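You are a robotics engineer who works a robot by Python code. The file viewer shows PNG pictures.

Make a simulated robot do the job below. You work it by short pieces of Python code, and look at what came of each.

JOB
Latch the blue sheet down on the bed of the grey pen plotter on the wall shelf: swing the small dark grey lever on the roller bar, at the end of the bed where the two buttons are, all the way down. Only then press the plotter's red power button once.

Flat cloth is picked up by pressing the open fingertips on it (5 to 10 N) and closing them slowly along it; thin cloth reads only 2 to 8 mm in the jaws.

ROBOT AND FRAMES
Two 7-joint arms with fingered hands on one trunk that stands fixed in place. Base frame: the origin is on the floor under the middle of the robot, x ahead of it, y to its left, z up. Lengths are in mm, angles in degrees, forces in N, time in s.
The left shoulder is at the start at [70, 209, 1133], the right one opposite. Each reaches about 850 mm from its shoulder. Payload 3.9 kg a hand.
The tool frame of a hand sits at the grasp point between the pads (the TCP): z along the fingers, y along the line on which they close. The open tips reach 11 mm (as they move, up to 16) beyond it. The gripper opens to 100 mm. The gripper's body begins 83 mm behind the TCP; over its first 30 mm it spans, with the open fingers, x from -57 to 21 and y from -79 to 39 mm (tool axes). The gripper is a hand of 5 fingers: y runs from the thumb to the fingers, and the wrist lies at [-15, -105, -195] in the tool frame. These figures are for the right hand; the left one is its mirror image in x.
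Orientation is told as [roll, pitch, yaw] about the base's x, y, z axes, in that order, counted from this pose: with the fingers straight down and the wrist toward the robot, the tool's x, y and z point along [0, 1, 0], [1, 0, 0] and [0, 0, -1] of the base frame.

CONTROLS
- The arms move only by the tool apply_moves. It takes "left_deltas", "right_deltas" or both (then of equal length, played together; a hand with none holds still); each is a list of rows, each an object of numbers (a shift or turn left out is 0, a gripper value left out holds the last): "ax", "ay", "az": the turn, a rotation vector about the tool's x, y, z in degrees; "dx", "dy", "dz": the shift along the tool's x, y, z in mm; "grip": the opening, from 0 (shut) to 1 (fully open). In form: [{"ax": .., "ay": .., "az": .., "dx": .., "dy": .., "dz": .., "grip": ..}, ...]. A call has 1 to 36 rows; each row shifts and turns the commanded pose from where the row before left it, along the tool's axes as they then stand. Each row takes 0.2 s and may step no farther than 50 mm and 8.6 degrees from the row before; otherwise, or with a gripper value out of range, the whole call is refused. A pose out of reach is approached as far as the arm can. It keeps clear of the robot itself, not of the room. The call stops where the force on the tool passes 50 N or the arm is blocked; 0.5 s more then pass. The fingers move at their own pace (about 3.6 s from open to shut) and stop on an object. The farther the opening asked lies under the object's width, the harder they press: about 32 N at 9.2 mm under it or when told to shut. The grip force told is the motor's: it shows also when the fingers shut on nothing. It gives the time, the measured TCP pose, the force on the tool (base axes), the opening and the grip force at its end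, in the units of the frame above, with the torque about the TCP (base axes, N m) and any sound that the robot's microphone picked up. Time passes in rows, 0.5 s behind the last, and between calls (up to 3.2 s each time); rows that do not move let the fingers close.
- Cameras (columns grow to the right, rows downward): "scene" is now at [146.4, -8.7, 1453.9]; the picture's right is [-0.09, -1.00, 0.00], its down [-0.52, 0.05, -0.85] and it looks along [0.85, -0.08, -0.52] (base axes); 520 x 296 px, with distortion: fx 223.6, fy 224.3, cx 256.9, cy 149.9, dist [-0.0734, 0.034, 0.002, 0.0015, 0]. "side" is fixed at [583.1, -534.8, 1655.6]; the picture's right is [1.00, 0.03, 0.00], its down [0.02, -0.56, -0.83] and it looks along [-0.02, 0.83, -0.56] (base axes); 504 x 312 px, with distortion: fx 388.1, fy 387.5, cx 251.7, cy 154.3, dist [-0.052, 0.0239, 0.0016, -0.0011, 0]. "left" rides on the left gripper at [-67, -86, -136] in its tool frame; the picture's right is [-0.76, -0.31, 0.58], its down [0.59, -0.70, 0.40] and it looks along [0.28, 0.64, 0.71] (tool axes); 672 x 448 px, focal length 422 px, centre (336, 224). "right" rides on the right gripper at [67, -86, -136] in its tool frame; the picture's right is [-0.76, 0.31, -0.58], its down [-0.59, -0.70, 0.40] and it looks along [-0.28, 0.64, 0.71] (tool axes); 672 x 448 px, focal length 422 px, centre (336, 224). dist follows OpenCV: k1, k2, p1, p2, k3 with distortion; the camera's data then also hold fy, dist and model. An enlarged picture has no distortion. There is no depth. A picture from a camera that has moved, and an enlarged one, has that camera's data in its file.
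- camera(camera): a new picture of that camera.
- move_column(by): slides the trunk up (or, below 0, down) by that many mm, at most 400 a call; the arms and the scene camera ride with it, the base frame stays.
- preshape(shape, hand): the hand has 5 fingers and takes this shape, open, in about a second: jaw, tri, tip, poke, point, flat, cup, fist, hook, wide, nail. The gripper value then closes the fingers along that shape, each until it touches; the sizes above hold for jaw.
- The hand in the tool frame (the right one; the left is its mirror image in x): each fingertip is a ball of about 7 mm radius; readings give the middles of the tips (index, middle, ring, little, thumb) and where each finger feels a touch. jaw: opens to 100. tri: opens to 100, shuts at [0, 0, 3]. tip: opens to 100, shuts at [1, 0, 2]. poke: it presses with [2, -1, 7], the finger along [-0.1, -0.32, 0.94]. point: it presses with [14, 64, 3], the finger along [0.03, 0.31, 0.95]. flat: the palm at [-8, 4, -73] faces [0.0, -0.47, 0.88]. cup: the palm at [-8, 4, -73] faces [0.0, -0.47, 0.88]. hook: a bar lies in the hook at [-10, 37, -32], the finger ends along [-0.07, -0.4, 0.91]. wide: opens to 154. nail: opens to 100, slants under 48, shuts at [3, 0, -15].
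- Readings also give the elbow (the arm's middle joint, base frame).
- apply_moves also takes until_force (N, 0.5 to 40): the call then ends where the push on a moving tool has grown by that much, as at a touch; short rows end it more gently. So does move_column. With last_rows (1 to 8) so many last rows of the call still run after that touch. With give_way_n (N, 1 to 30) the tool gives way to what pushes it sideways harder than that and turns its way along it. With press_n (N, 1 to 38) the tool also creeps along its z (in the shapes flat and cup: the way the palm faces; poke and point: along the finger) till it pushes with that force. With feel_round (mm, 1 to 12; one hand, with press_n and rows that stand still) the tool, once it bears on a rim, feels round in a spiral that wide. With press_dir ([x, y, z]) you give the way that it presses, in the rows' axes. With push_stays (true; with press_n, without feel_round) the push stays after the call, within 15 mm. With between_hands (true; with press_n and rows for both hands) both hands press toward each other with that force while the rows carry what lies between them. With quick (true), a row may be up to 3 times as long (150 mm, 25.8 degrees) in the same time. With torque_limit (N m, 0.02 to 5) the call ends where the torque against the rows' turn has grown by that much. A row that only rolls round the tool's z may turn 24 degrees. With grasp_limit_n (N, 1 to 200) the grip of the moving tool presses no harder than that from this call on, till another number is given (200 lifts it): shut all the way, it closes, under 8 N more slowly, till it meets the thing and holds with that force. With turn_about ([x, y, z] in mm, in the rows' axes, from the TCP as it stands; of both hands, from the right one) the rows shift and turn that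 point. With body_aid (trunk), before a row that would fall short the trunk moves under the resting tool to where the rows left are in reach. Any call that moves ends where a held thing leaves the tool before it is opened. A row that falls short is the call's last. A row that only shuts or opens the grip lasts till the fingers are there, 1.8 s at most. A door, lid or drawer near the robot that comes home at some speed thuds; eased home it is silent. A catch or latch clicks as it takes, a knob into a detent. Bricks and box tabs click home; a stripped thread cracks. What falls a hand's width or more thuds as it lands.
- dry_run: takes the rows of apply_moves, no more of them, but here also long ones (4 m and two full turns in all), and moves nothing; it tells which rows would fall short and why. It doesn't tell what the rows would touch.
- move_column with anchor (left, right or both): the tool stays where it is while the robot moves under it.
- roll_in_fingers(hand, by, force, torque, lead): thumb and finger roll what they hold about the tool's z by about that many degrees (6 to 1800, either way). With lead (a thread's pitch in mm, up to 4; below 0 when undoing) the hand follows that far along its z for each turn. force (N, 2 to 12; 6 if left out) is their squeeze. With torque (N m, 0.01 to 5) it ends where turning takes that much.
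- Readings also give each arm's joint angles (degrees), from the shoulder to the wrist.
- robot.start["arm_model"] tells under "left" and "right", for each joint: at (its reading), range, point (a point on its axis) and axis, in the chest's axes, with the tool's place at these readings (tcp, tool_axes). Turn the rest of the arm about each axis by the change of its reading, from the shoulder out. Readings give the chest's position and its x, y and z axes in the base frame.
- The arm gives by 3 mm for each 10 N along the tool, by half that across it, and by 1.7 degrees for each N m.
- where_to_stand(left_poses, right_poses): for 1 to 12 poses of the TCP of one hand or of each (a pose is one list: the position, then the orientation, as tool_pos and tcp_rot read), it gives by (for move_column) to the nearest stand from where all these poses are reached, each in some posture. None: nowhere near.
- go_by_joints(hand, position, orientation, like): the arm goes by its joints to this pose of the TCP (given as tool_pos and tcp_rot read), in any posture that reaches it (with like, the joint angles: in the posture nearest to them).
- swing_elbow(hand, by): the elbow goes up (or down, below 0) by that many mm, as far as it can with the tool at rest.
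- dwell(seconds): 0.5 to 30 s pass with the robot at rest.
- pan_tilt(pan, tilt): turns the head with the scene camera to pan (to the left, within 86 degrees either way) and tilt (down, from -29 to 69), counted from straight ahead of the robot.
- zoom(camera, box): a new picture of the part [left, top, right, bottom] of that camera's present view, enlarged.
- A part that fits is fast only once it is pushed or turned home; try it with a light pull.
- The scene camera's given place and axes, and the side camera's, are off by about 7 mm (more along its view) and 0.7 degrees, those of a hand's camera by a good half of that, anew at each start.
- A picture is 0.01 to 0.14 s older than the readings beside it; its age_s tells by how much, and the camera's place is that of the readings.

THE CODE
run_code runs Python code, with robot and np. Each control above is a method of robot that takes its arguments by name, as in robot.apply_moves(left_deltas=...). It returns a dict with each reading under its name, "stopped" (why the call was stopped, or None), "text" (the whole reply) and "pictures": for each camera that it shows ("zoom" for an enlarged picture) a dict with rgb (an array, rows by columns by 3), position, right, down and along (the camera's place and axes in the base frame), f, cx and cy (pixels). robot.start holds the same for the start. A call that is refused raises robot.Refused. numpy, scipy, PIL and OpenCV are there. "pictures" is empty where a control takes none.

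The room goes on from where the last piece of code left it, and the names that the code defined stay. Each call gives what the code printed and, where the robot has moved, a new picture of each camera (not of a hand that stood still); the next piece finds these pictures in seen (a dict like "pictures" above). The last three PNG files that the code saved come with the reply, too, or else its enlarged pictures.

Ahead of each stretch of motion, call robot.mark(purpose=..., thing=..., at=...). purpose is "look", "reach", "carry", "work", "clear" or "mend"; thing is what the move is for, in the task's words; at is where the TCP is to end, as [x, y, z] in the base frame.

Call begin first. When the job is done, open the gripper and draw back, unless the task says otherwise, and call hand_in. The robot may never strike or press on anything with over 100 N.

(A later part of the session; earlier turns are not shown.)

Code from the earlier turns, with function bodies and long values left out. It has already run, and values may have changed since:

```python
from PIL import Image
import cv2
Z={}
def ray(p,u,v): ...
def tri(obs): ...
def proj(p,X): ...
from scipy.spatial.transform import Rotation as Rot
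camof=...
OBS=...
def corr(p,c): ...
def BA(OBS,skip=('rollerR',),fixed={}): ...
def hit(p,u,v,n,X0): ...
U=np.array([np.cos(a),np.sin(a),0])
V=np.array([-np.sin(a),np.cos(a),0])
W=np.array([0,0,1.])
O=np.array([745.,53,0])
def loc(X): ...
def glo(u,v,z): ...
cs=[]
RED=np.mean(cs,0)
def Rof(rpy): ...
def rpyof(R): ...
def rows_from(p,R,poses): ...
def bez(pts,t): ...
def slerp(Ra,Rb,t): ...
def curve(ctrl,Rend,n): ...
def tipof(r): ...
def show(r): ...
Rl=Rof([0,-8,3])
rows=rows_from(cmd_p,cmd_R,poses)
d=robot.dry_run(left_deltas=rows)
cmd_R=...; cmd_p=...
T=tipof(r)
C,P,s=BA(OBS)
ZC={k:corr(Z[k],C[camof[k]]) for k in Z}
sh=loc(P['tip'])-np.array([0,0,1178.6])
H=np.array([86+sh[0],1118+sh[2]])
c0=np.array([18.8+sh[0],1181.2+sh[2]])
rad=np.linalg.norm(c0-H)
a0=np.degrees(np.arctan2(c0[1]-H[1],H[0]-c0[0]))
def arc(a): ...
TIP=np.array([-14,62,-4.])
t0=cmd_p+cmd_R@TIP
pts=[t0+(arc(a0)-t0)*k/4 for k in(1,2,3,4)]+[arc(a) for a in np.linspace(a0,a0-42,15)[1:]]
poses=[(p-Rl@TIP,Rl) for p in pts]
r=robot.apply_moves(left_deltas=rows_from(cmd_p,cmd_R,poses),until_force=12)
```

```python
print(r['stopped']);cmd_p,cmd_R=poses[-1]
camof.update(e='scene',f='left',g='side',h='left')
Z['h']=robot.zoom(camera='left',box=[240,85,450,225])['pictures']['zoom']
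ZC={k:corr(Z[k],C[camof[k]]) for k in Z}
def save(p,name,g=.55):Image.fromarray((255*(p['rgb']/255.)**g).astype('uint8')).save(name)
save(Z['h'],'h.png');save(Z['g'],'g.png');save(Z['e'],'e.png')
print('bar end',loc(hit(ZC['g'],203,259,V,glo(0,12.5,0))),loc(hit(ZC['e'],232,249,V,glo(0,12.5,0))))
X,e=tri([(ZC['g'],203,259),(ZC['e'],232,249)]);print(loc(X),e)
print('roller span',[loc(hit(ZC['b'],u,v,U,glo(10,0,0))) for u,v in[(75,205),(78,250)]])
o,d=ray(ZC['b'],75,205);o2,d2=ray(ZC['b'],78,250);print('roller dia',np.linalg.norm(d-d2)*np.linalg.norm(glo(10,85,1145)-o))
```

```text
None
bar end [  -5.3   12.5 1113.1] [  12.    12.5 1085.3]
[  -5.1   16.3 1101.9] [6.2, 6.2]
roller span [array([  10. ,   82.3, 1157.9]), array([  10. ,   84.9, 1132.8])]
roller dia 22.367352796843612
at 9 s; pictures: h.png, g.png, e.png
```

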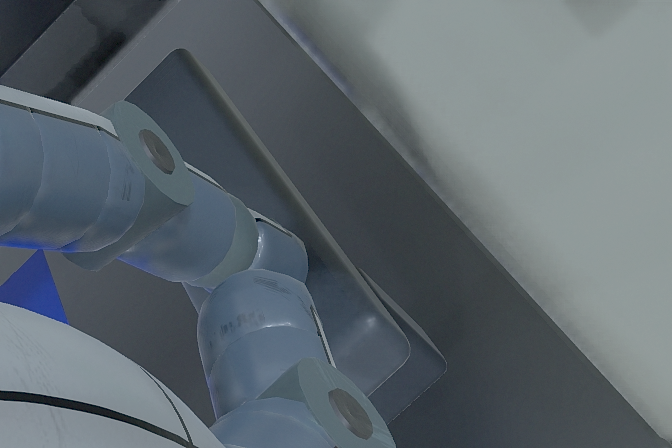

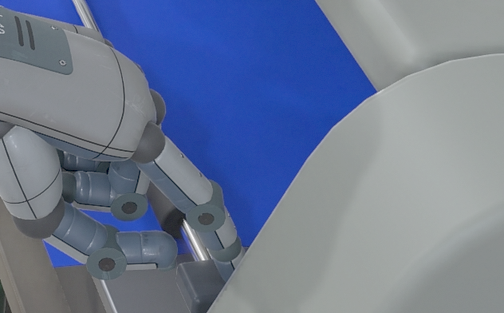

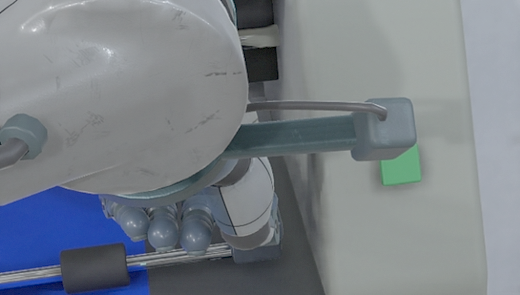

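```python
def line2d(p,u,v):
    o,d=ray(p,u,v);o=np.array([(o-O)@U,o[2]]);d=np.array([d@U,d[2]]);return o,d/np.linalg.norm(d)
def x2d(obs):
    A=np.zeros((2,2));b=np.zeros(2)
    for k,u,v in obs:
        o,d=line2d(ZC[k],u,v);M=np.eye(2)-np.outer(d,d);A+=M;b+=M@o
    return np.linalg.solve(A,b).round(1)
print('bar now',x2d([('e',222,250),('g',198,249)]),'before',x2d([('b',210,212),('a',234,228)]))
print('paddle top right edge',[loc(hit(ZC['h'],u,v,V,glo(0,-12.3,0))) for u,v in[(180,49),(402,345),(410,355),(446,366)]])
```

```text
bar now [   5.5 1089.4] before [   8.  1146.2]
paddle top right edge [array([  95. ,  -12.3, 1116.6]), array([  -9.4,  -12.3, 1102.2]), array([ -11.6,  -12.3, 1101.4]), array([  12.1,  -12.3, 1075.1])]
at 9 s; pictures: none, as the robot has not moved
```

```python
poses=[(cmd_p+np.array([0,0,-1.5*k]),Rl) for k in range(1,8)]
robot.mark(purpose='work',thing='small dark grey lever on the roller bar',at=[float(x) for x in poses[-1][0]])
r=robot.apply_moves(left_deltas=rows_from(cmd_p,cmd_R,poses),until_force=8);show(r);print(r['stopped'])
Z['e2']=robot.zoom(camera='scene',box=[190,110,250,160])['pictures']['zoom']
Z['h2']=robot.zoom(camera='left',box=[240,85,450,225])['pictures']['zoom']
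Z['g2']=robot.zoom(camera='side',box=[305,160,385,225])['pictures']['zoom']
save(Z['h2'],'h.png');save(Z['g2'],'g.png');save(Z['e2'],'e.png')
```

```text
t: 10.8
left_tool_pos: [679.5, 61.4, 1103.5]
left_tcp_rot: [-0.4, -9.5, 2.9]
left_ft_force: [-2.7, -0.2, 10.5]
left_moment: [-0.11, -0.67, 0.0]
left_grip_width: 0.1
left_gripper_force: 0.2
left_shape: point
left_fingertips: [[-13.5, 65.6, -5.0], [10.0, -18.6, -44.5], [22.3, -22.2, -50.4], [34.2, -19.9, -54.0], [-16.5, 29.6, -23.8]]
left_touch: [[-13.7, 65.1, -1.0], -, -, -, -]
left_joint angles: [118.6, 27.1, 73.8, 80.8, -82.3, -77.4, 83.5]
left_elbow: [310.7, 313.8, 1250.9]
left joints allow a turn about the tool's z of: [90.0, -70.0]
trunk travel left (down, up): [-774.0, 66.0]
chest position: [-2.3, 0.6, 1131.8]
tip local [  -1.3   -1.6 1119.4]
None
at 11 s; pictures: scene, left, side, h.png, g.png, e.png
```

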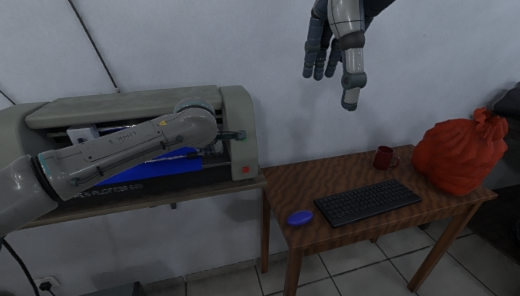

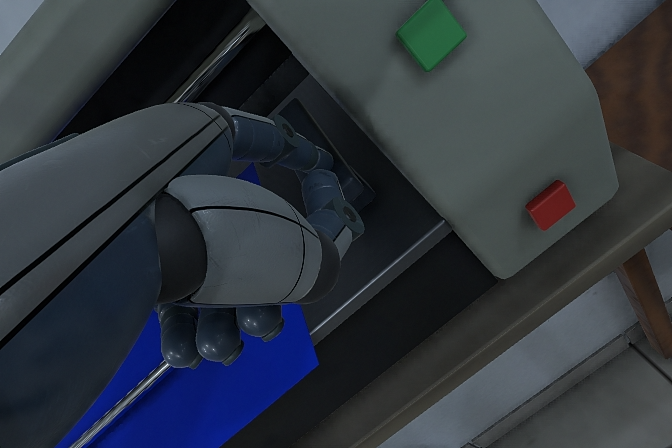

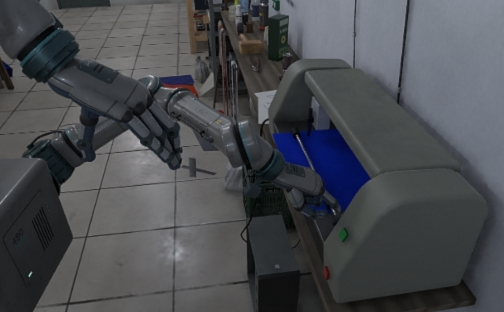

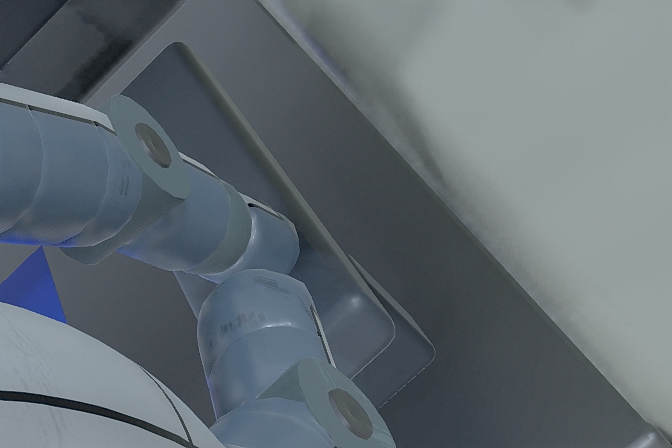

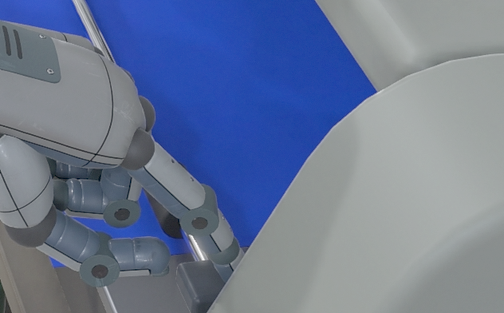

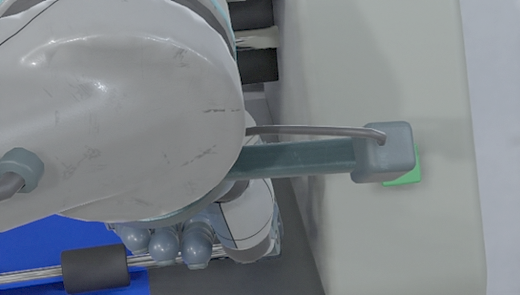

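```python
cmd_p,cmd_R=poses[-1]
RED=np.mean([P['r%d'%i] for i in range(4)],0);ru,rv,rz=loc(RED);print(ru,rv,rz)
Rb=Rof([0,-45,3])
t0=cmd_p+cmd_R@TIP;print(loc(t0))
from scipy.interpolate import PchipInterpolator
lift=[(glo(-1,-.5,1125)-Rl@TIP,Rl),(glo(-8,-.5,1143)-Rl@TIP,Rl)]
way=[(-26,-1,1153),(-50,-5,1150),(-72,-15,1135),(-86,-30,1113),(-92,-46,1089),(-91,-60,1066),(-84,-69,1049),(-74,rv,1041),(ru-22,rv,rz)]
ts=[.05,.15,.3,.47,.64,.8,.92,1,1]
poses=lift+[(glo(*w)-slerp(Rl,Rb,t)@TIP,slerp(Rl,Rb,t)) for w,t in zip(way,ts)]
rows=rows_from(cmd_p,cmd_R,poses)
print([round(float(np.linalg.norm([x['dx'],x['dy'],x['dz']]))) for x in rows])
d=robot.dry_run(left_deltas=rows);print(d['text'],glo(*way[-1]))
```

```text
-43.4 -73.1 1039.0
[-3.1000e+00 -4.0000e-01  1.1075e+03]
[18, 19, 19, 24, 30, 34, 34, 32, 25, 17, 9]
every row is in reach
left fingertips at the last pose, as now bent (base frame): [[696.0, -30.0, 1043.0], [606.0, -10.0, 1011.0], [600.0, 2.0, 1013.0], [598.0, 13.0, 1018.0], [657.0, -35.0, 1031.0]] [ 692.56190165  -29.8915909  1039.        ]
at 11 s; pictures: scene, side
```

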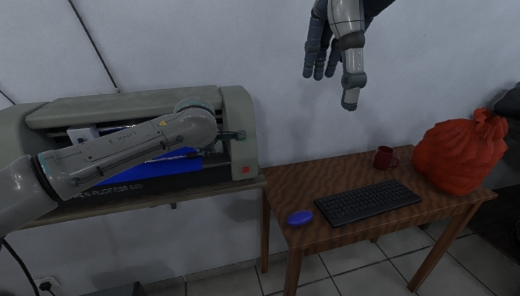

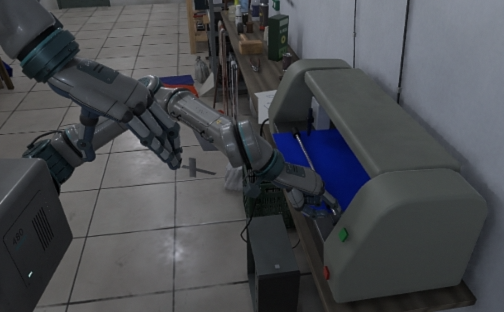

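```python
robot.mark(purpose='clear',thing='small dark grey lever on the roller bar',at=[float(x) for x in poses[2][0]])
r=robot.apply_moves(left_deltas=rows[:3]);show(r);print(r['stopped'])
Z['e3']=robot.zoom(camera='scene',box=[190,110,250,160])['pictures']['zoom']
Z['h3']=robot.zoom(camera='left',box=[240,85,450,225])['pictures']['zoom']
Z['g3']=robot.zoom(camera='side',box=[305,160,385,225])['pictures']['zoom']
save(Z['h3'],'h.png');save(Z['g3'],'g.png');save(Z['e3'],'e.png')
```

```text
t: 11.9
left_tool_pos: [658.0, 57.9, 1139.6]
left_tcp_rot: [0.0, -10.1, 3.0]
left_ft_force: [-1.2, 0.4, -0.7]
left_moment: [0.02, 0.0, -0.01]
left_grip_width: 0.1
left_gripper_force: 0.0
left_shape: point
left_fingertips: [[-13.8, 62.4, -3.5], [10.0, -18.6, -44.5], [22.3, -22.2, -50.4], [34.2, -19.9, -54.0], [-16.5, 29.6, -23.8]]
left_joint angles: [122.8, 27.8, 75.1, 83.9, -78.6, -82.4, 86.0]
left_elbow: [300.7, 318.5, 1273.3]
left joints allow a turn about the tool's z of: [100.0, -80.0]
trunk travel left (down, up): [-774.0, 66.0]
chest position: [-0.2, -1.0, 1134.3]
tip local [ -26.1   -1.4 1154. ]
None
at 12 s; pictures: scene, left, side, h.png, g.png, e.png
```

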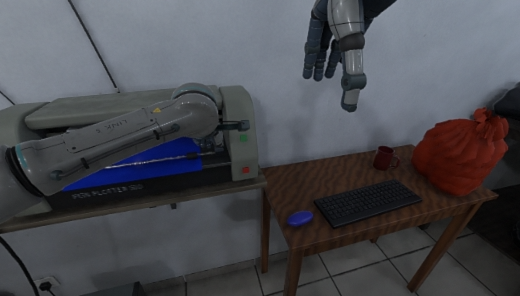

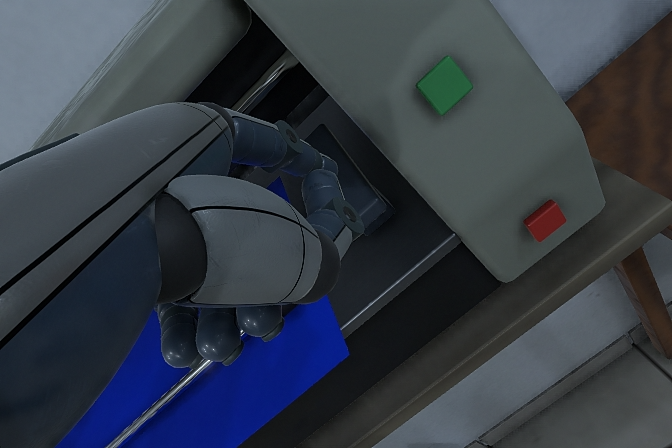

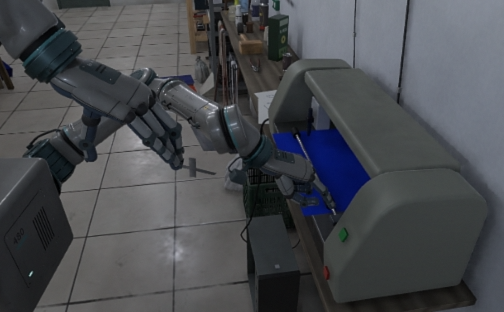

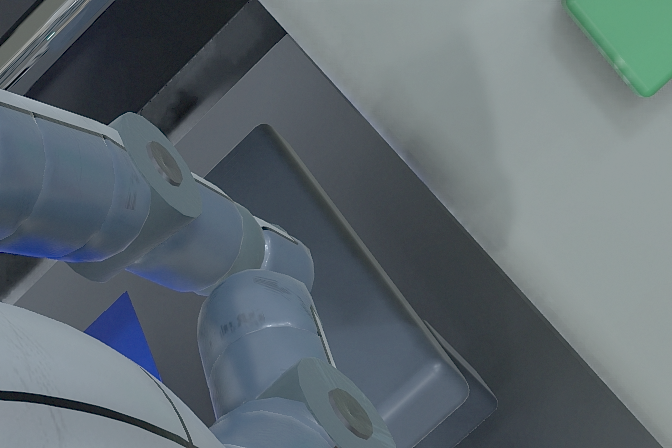

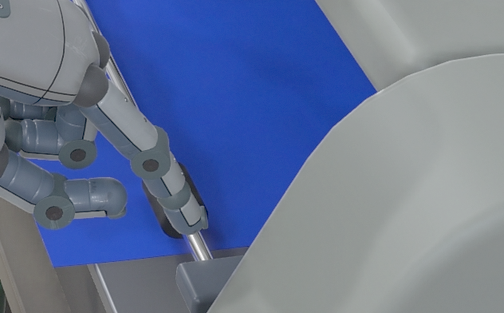

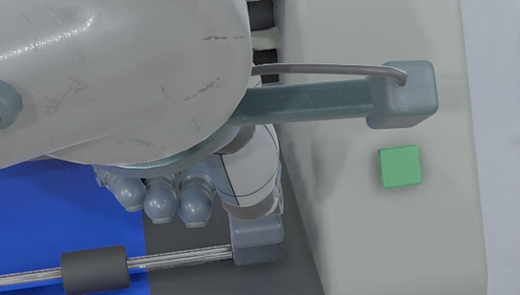

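```python
robot.mark(purpose='reach',thing="plotter's red power button",at=[float(x) for x in poses[-1][0]])
r=robot.apply_moves(left_deltas=rows[3:]);show(r);print(r['stopped']);cmd_p,cmd_R=poses[-1]
camof.update(i='scene',j='left',k='side')
Z['i']=robot.zoom(camera='scene',box=[170,125,270,190])['pictures']['zoom']
Z['j']=robot.zoom(camera='left',box=[240,85,450,225])['pictures']['zoom']
Z['k']=robot.zoom(camera='side',box=[290,245,370,300])['pictures']['zoom']
ZC={k:corr(Z[k],C[camof[k]]) for k in Z if k in camof}
T=tipof(r)
for k in 'ijk':print(k,'finger',proj(ZC[k],T).round(),'red',proj(ZC[k],RED).round(),[proj(ZC[k],P['r%d'%i]).round() for i in range(4)])
```

```text
t: 14.0
left_tool_pos: [651.2, -16.8, 992.9]
left_tcp_rot: [-0.2, -45.0, 3.2]
left_ft_force: [-0.5, -0.2, 0.0]
left_moment: [0.02, -0.01, 0.01]
left_grip_width: 0.1
left_gripper_force: 0.0
left_shape: point
left_fingertips: [[-13.8, 62.4, -3.5], [10.0, -18.6, -44.5], [22.3, -22.2, -50.4], [34.2, -19.9, -54.0], [-16.5, 29.6, -23.8]]
left_joint angles: [110.3, 16.8, 56.8, 103.1, -135.5, -92.1, 146.1]
left_elbow: [341.9, 268.4, 1214.5]
left joints allow a turn about the tool's z of: [140.0, -70.0]
trunk travel left (down, up): [-774.0, 66.0]
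chest position: [0.5, 0.3, 1131.6]
tip local [ -64.2  -71.6 1039.5]
None
i finger [383. 222.] red [379. 204.] [array([365., 195.]), array([392., 192.]), array([366., 217.]), array([392., 213.])]
j finger [264. 296.] red [290. 288.] [array([212., 279.]), array([302., 210.]), array([278., 364.]), array([370., 296.])]
k finger [166. 160.] red [224. 157.] [array([219., 119.]), array([236., 163.]), array([213., 152.]), array([229., 197.])]
at 14 s; pictures: scene, left, side, 052_zoom.png, 053_zoom.png, 054_zoom.png
```

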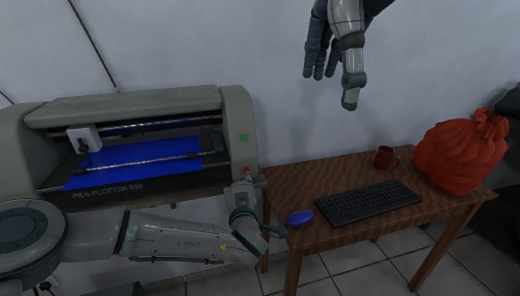

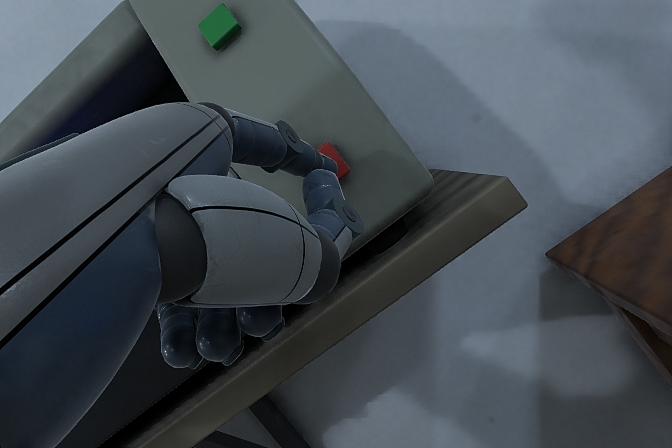

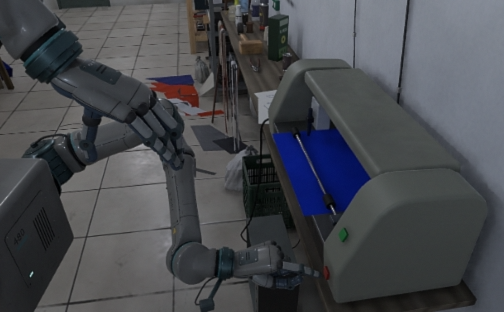

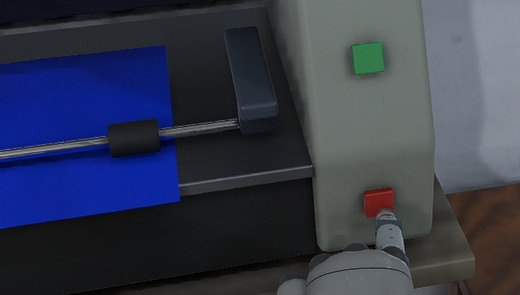

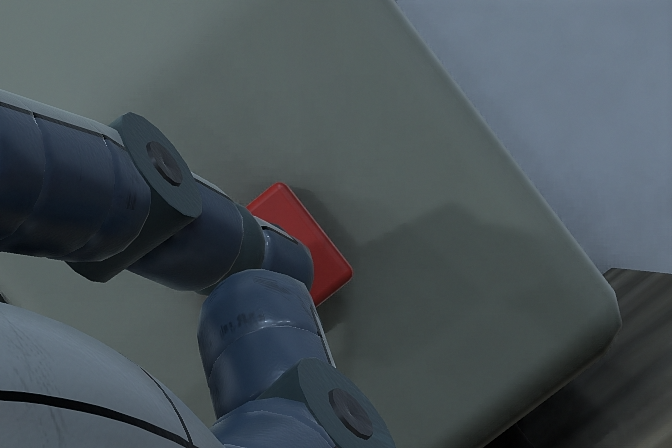

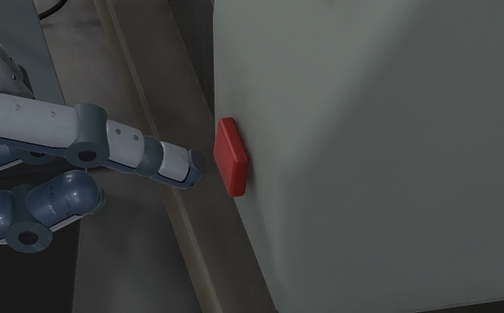

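```python
X,e=tri([(ZC['i'],387,219),(ZC['k'],184,168)]);print('finger',loc(X),e)
X,e=tri([(ZC['i'],379,203),(ZC['k'],224,157)]);print('red',loc(X),e)
camof.update(m='scene',n='side',o='side')
Z['m']=robot.zoom(camera='scene',box=[178,138,230,168])['pictures']['zoom']
Z['n']=robot.zoom(camera='side',box=[300,180,365,222])['pictures']['zoom']
Z['o']=robot.zoom(camera='side',box=[268,110,333,152])['pictures']['zoom']
for k in 'mno':save(Z[k],k+'.png',.7)
ZC={k:corr(Z[k],C[camof[k]]) for k in Z if k in camof}
```

```text
finger [ -58.8  -75.  1037.6] [0.5, 0.5]
red [ -43.6  -73.4 1039.9] [0.2, 0.2]
at 14 s; pictures: m.png, n.png, o.png
```

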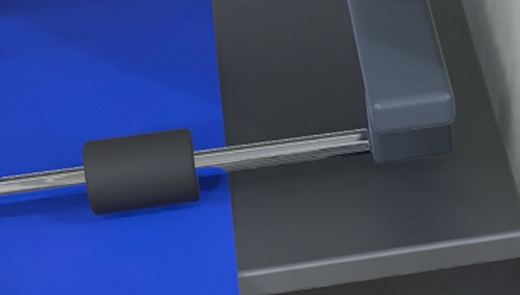

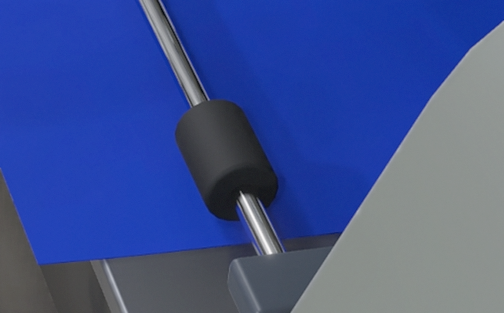

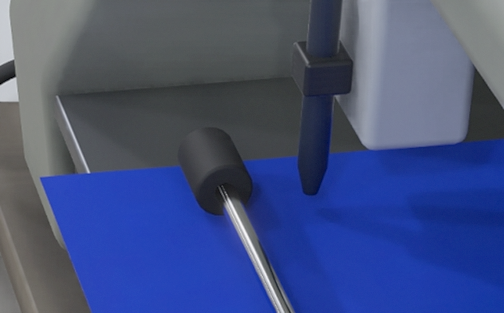

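```python
print('bar',x2d([('m',280,150),('n',260,228)]))
o,d=ray(ZC['n'],207,200);_,d2=ray(ZC['n'],278,180);print('dia',np.linalg.norm(d-d2)*np.linalg.norm(glo(5,68,1089)-o))
print('sheet edge',[loc(hit(ZC['n'],u,v,V,glo(0,57.3,0))) for u,v in[(40,263),(245,243),(330,233)]])
```

```text
bar [   6.3 1089. ]
dia 21.794751049624804
sheet edge [array([ -56.6,   57.3, 1074.8]), array([   6.3,   57.3, 1074.9]), array([  32.6,   57.3, 1075.6])]
at 14 s; pictures: none, as the robot has not moved
```

```python
Z['g4']=robot.zoom(camera='side',box=[305,160,385,225])['pictures']['zoom']
def gray(k):return cv2.cvtColor(Z[k]['rgb'],cv2.COLOR_RGB2GRAY).astype(np.float32)
ims=[(255*(Z[k]['rgb'][235:313,160:250]/255.)**.55).astype('uint8') for k in('g','g2','g3','g4')]
Image.fromarray(np.hstack(ims)).resize((1440,312),Image.BICUBIC).save('cmp.png')
X,e=tri([(ZC['m'],372,101),(ZC['n'],232,259)]);print('lever tip top left',loc(X),e)
print('rear top left',loc(hit(ZC['i'],223,32,U,glo(90,0,0))))
X,e=tri([(ZC['m'],194,159),(ZC['n'],247,202)]);print('roller face centre',loc(X),e)
X,e=tri([(ZC['i'],180,201),(ZC['n'],38,264)]);print('sheet corner',loc(X),e)
```

```text
lever tip top left [ -16.4   11.2 1114.6] [1.0, 1.0]
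rear top left [  90.    13.6 1118.1]
roller face centre [   9.2   65.9 1086. ] [2.2, 2.2]
sheet corner [ -57.1   57.  1075.5] [0.6, 0.6]
at 14 s; pictures: cmp.png
```

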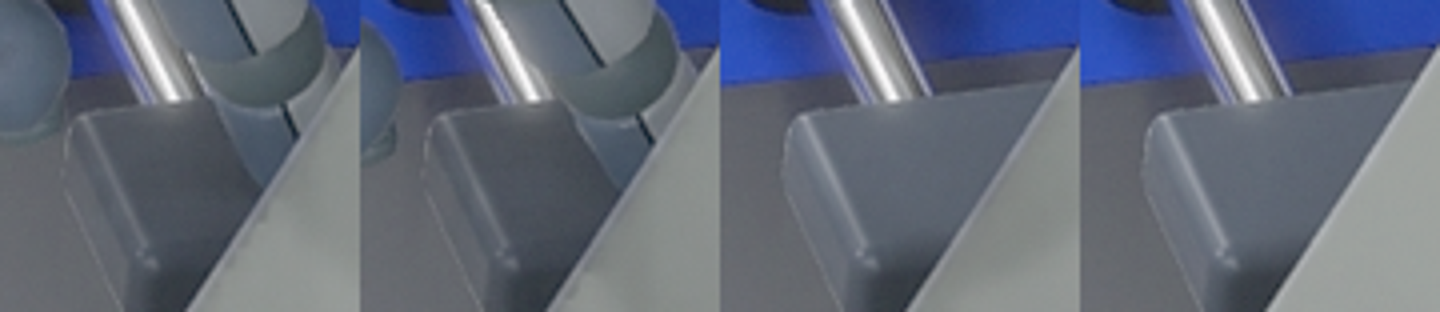

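```python
adv=[3.5,7,10,12,14,16]
poses=[(cmd_p+a*U+min(1,a/7)*(1.5*V+1.5*W),Rb) for a in adv]
robot.mark(purpose='work',thing="plotter's red power button",at=[float(x) for x in poses[-1][0]])
r=robot.apply_moves(left_deltas=rows_from(cmd_p,cmd_R,poses),until_force=18);show(r);print(r['stopped']);cmd_p,cmd_R=poses[-1]
Z['i2']=robot.zoom(camera='scene',box=[170,125,270,190])['pictures']['zoom']
Z['j2']=robot.zoom(camera='left',box=[240,85,450,225])['pictures']['zoom']
Z['k2']=robot.zoom(camera='side',box=[290,245,370,300])['pictures']['zoom']
```

```text
t: 15.7
left_tool_pos: [661.7, -15.0, 995.3]
left_tcp_rot: [-0.1, -45.6, 2.8]
left_ft_force: [-10.5, -0.5, 1.5]
left_moment: [0.0, -0.56, -0.11]
left_grip_width: 93.1
left_gripper_force: 0.1
left_shape: point
left_fingertips: [[-13.5, 58.8, -2.2], [10.0, -18.6, -44.5], [22.3, -22.2, -50.4], [34.2, -19.9, -54.0], [-16.5, 29.6, -23.8]]
left_touch: [[-10.1, 66.3, 1.6], -, -, -, -]
left_joint angles: [110.4, 16.5, 56.1, 100.8, -137.4, -89.1, 145.0]
left_elbow: [338.6, 266.7, 1215.5]
left joints allow a turn about the tool's z of: [140.0, -70.0]
trunk travel left (down, up): [-774.0, 66.0]
chest position: [-2.2, -0.3, 1132.4]
heard: click
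tip local [ -55.7  -71.3 1038.9]
None
at 16 s; pictures: scene, left, side, 061_zoom.png, 062_zoom.png, 063_zoom.png
```

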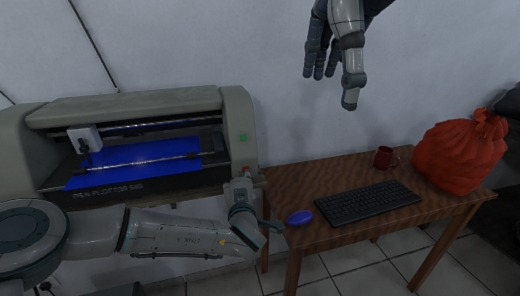

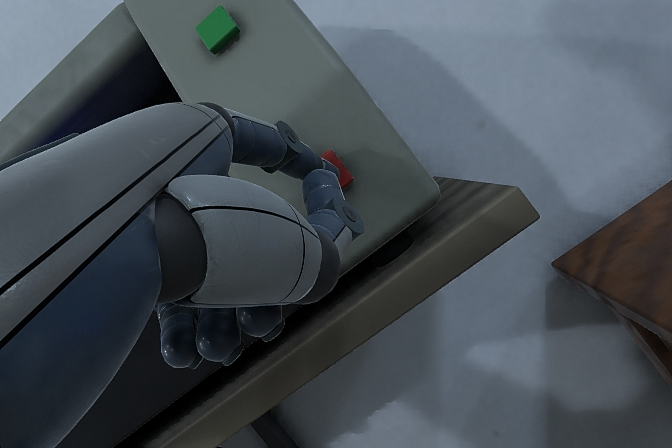

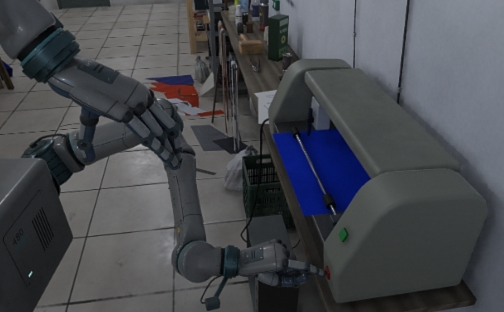

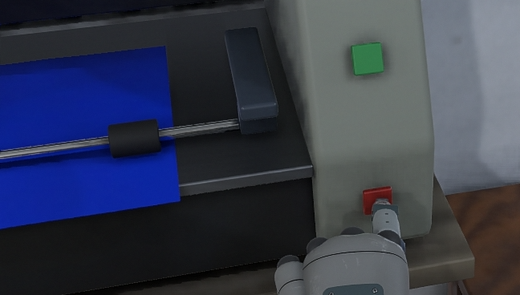

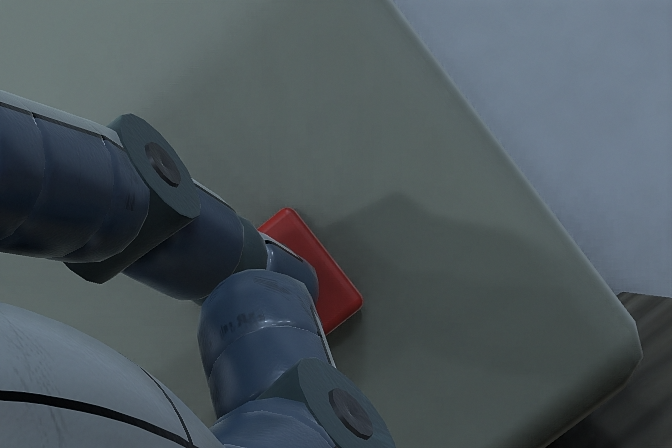

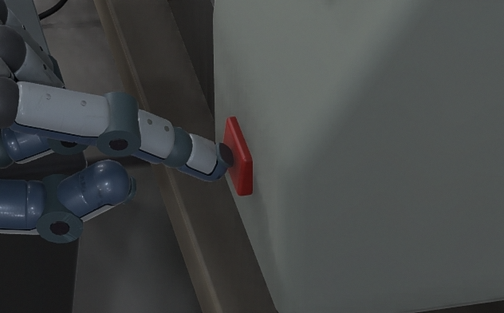

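```python
poses=[(cmd_p-a*U+b*W+c*V,Rb) for a,b,c in[(12,0,0),(32,1,0),(58,8,6),(85,20,18),(108,34,32),(120,42,40)]]
rows=rows_from(cmd_p,cmd_R,poses)
d=robot.dry_run(left_deltas=rows);print(d['text'])
assert 'every row is in reach' in d['text']
robot.mark(purpose='clear',thing="plotter's red power button",at=[float(x) for x in poses[-1][0]])
r=robot.apply_moves(left_deltas=rows);show(r);print(r['stopped']);cmd_p,cmd_R=poses[-1]
r=robot.preshape(shape='jaw',hand='left');show(r)
Z['i3']=robot.zoom(camera='scene',box=[170,125,270,190])['pictures']['zoom']
Z['s5']=robot.zoom(camera='scene',box=[0,70,280,240])['pictures']['zoom']
Z['k3']=robot.zoom(camera='side',box=[290,160,410,300])['pictures']['zoom']
```

```text
every row is in reach
left fingertips at the last pose, as now bent (base frame): [[583.0, -5.0, 1079.0], [497.0, 13.0, 1055.0], [490.0, 26.0, 1056.0], [489.0, 37.0, 1062.0], [548.0, -11.0, 1074.0]]
t: 17.4
left_tool_pos: [542.1, 5.8, 1035.6]
left_tcp_rot: [-0.2, -45.0, 3.3]
left_ft_force: [-0.1, 0.4, 0.6]
left_moment: [-0.01, 0.01, -0.03]
left_grip_width: 0.0
left_gripper_force: 0.1
left_shape: point
left_fingertips: [[-14.1, 61.4, -3.4], [10.0, -18.6, -44.5], [22.3, -22.2, -50.4], [34.2, -19.9, -54.0], [-16.5, 29.6, -23.8]]
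left_joint angles: [116.7, 27.0, 62.1, 128.3, -122.8, -112.3, 153.3]
left_elbow: [315.4, 313.4, 1240.1]
left joints allow a turn about the tool's z of: [150.0, -20.0]
trunk travel left (down, up): [-774.0, 66.0]
chest position: [-0.6, 0.0, 1132.8]
tip local [-168.7  -31.5 1081.5]
None
t: 18.2
left_tool_pos: [542.3, 5.3, 1035.3]
left_tcp_rot: [0.1, -45.1, 3.2]
left_ft_force: [0.2, 0.1, 0.8]
left_moment: [0.01, -0.01, 0.0]
left_grip_width: 87.3
left_gripper_force: 0.1
left_shape: jaw
left_fingertips: [[-6.4, 54.4, -0.9], [11.0, 48.3, 5.2], [27.6, 50.0, 3.6], [41.2, 45.6, -15.8], [-0.7, -55.8, 4.3]]
left_joint angles: [116.7, 26.9, 62.1, 128.2, -122.7, -112.3, 153.2]
left_elbow: [315.4, 313.4, 1240.1]
trunk travel left (down, up): [-774.0, 66.0]
chest position: [-0.5, -0.3, 1132.8]
tip local [-171.   -24.1 1074.5]
at 18 s; pictures: scene, left, side, 068_zoom.png, 069_zoom.png, 070_zoom.png
```

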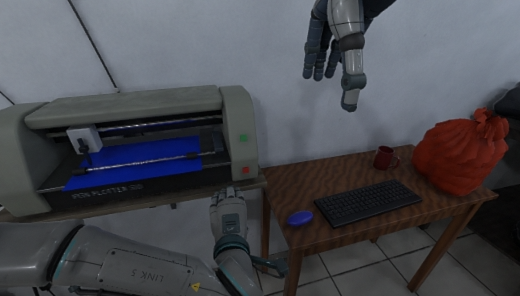

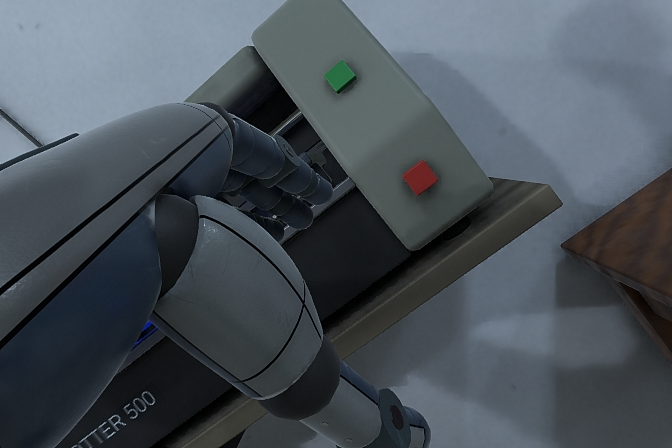

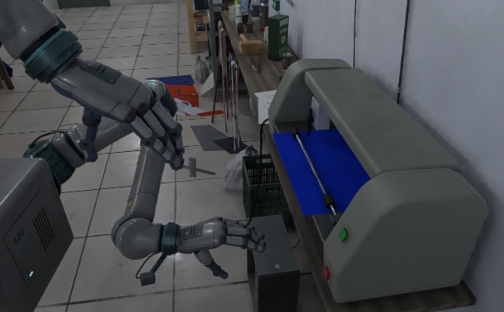

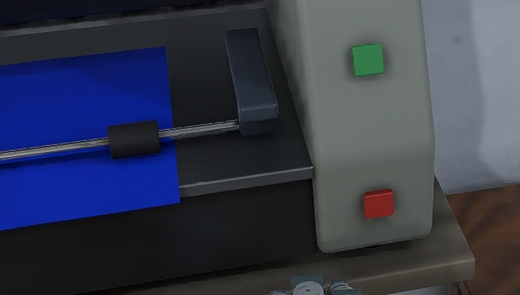

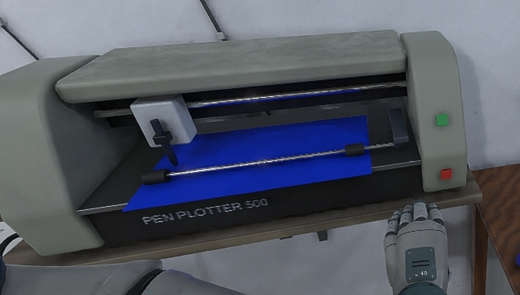

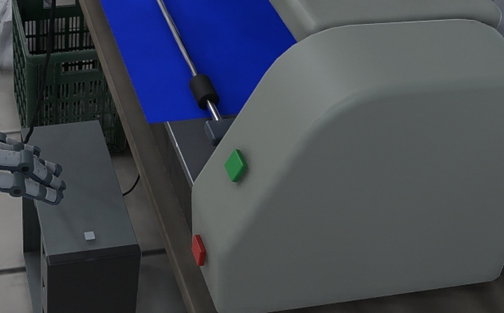

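Request:
hand_in()

```text
Handed in.
```

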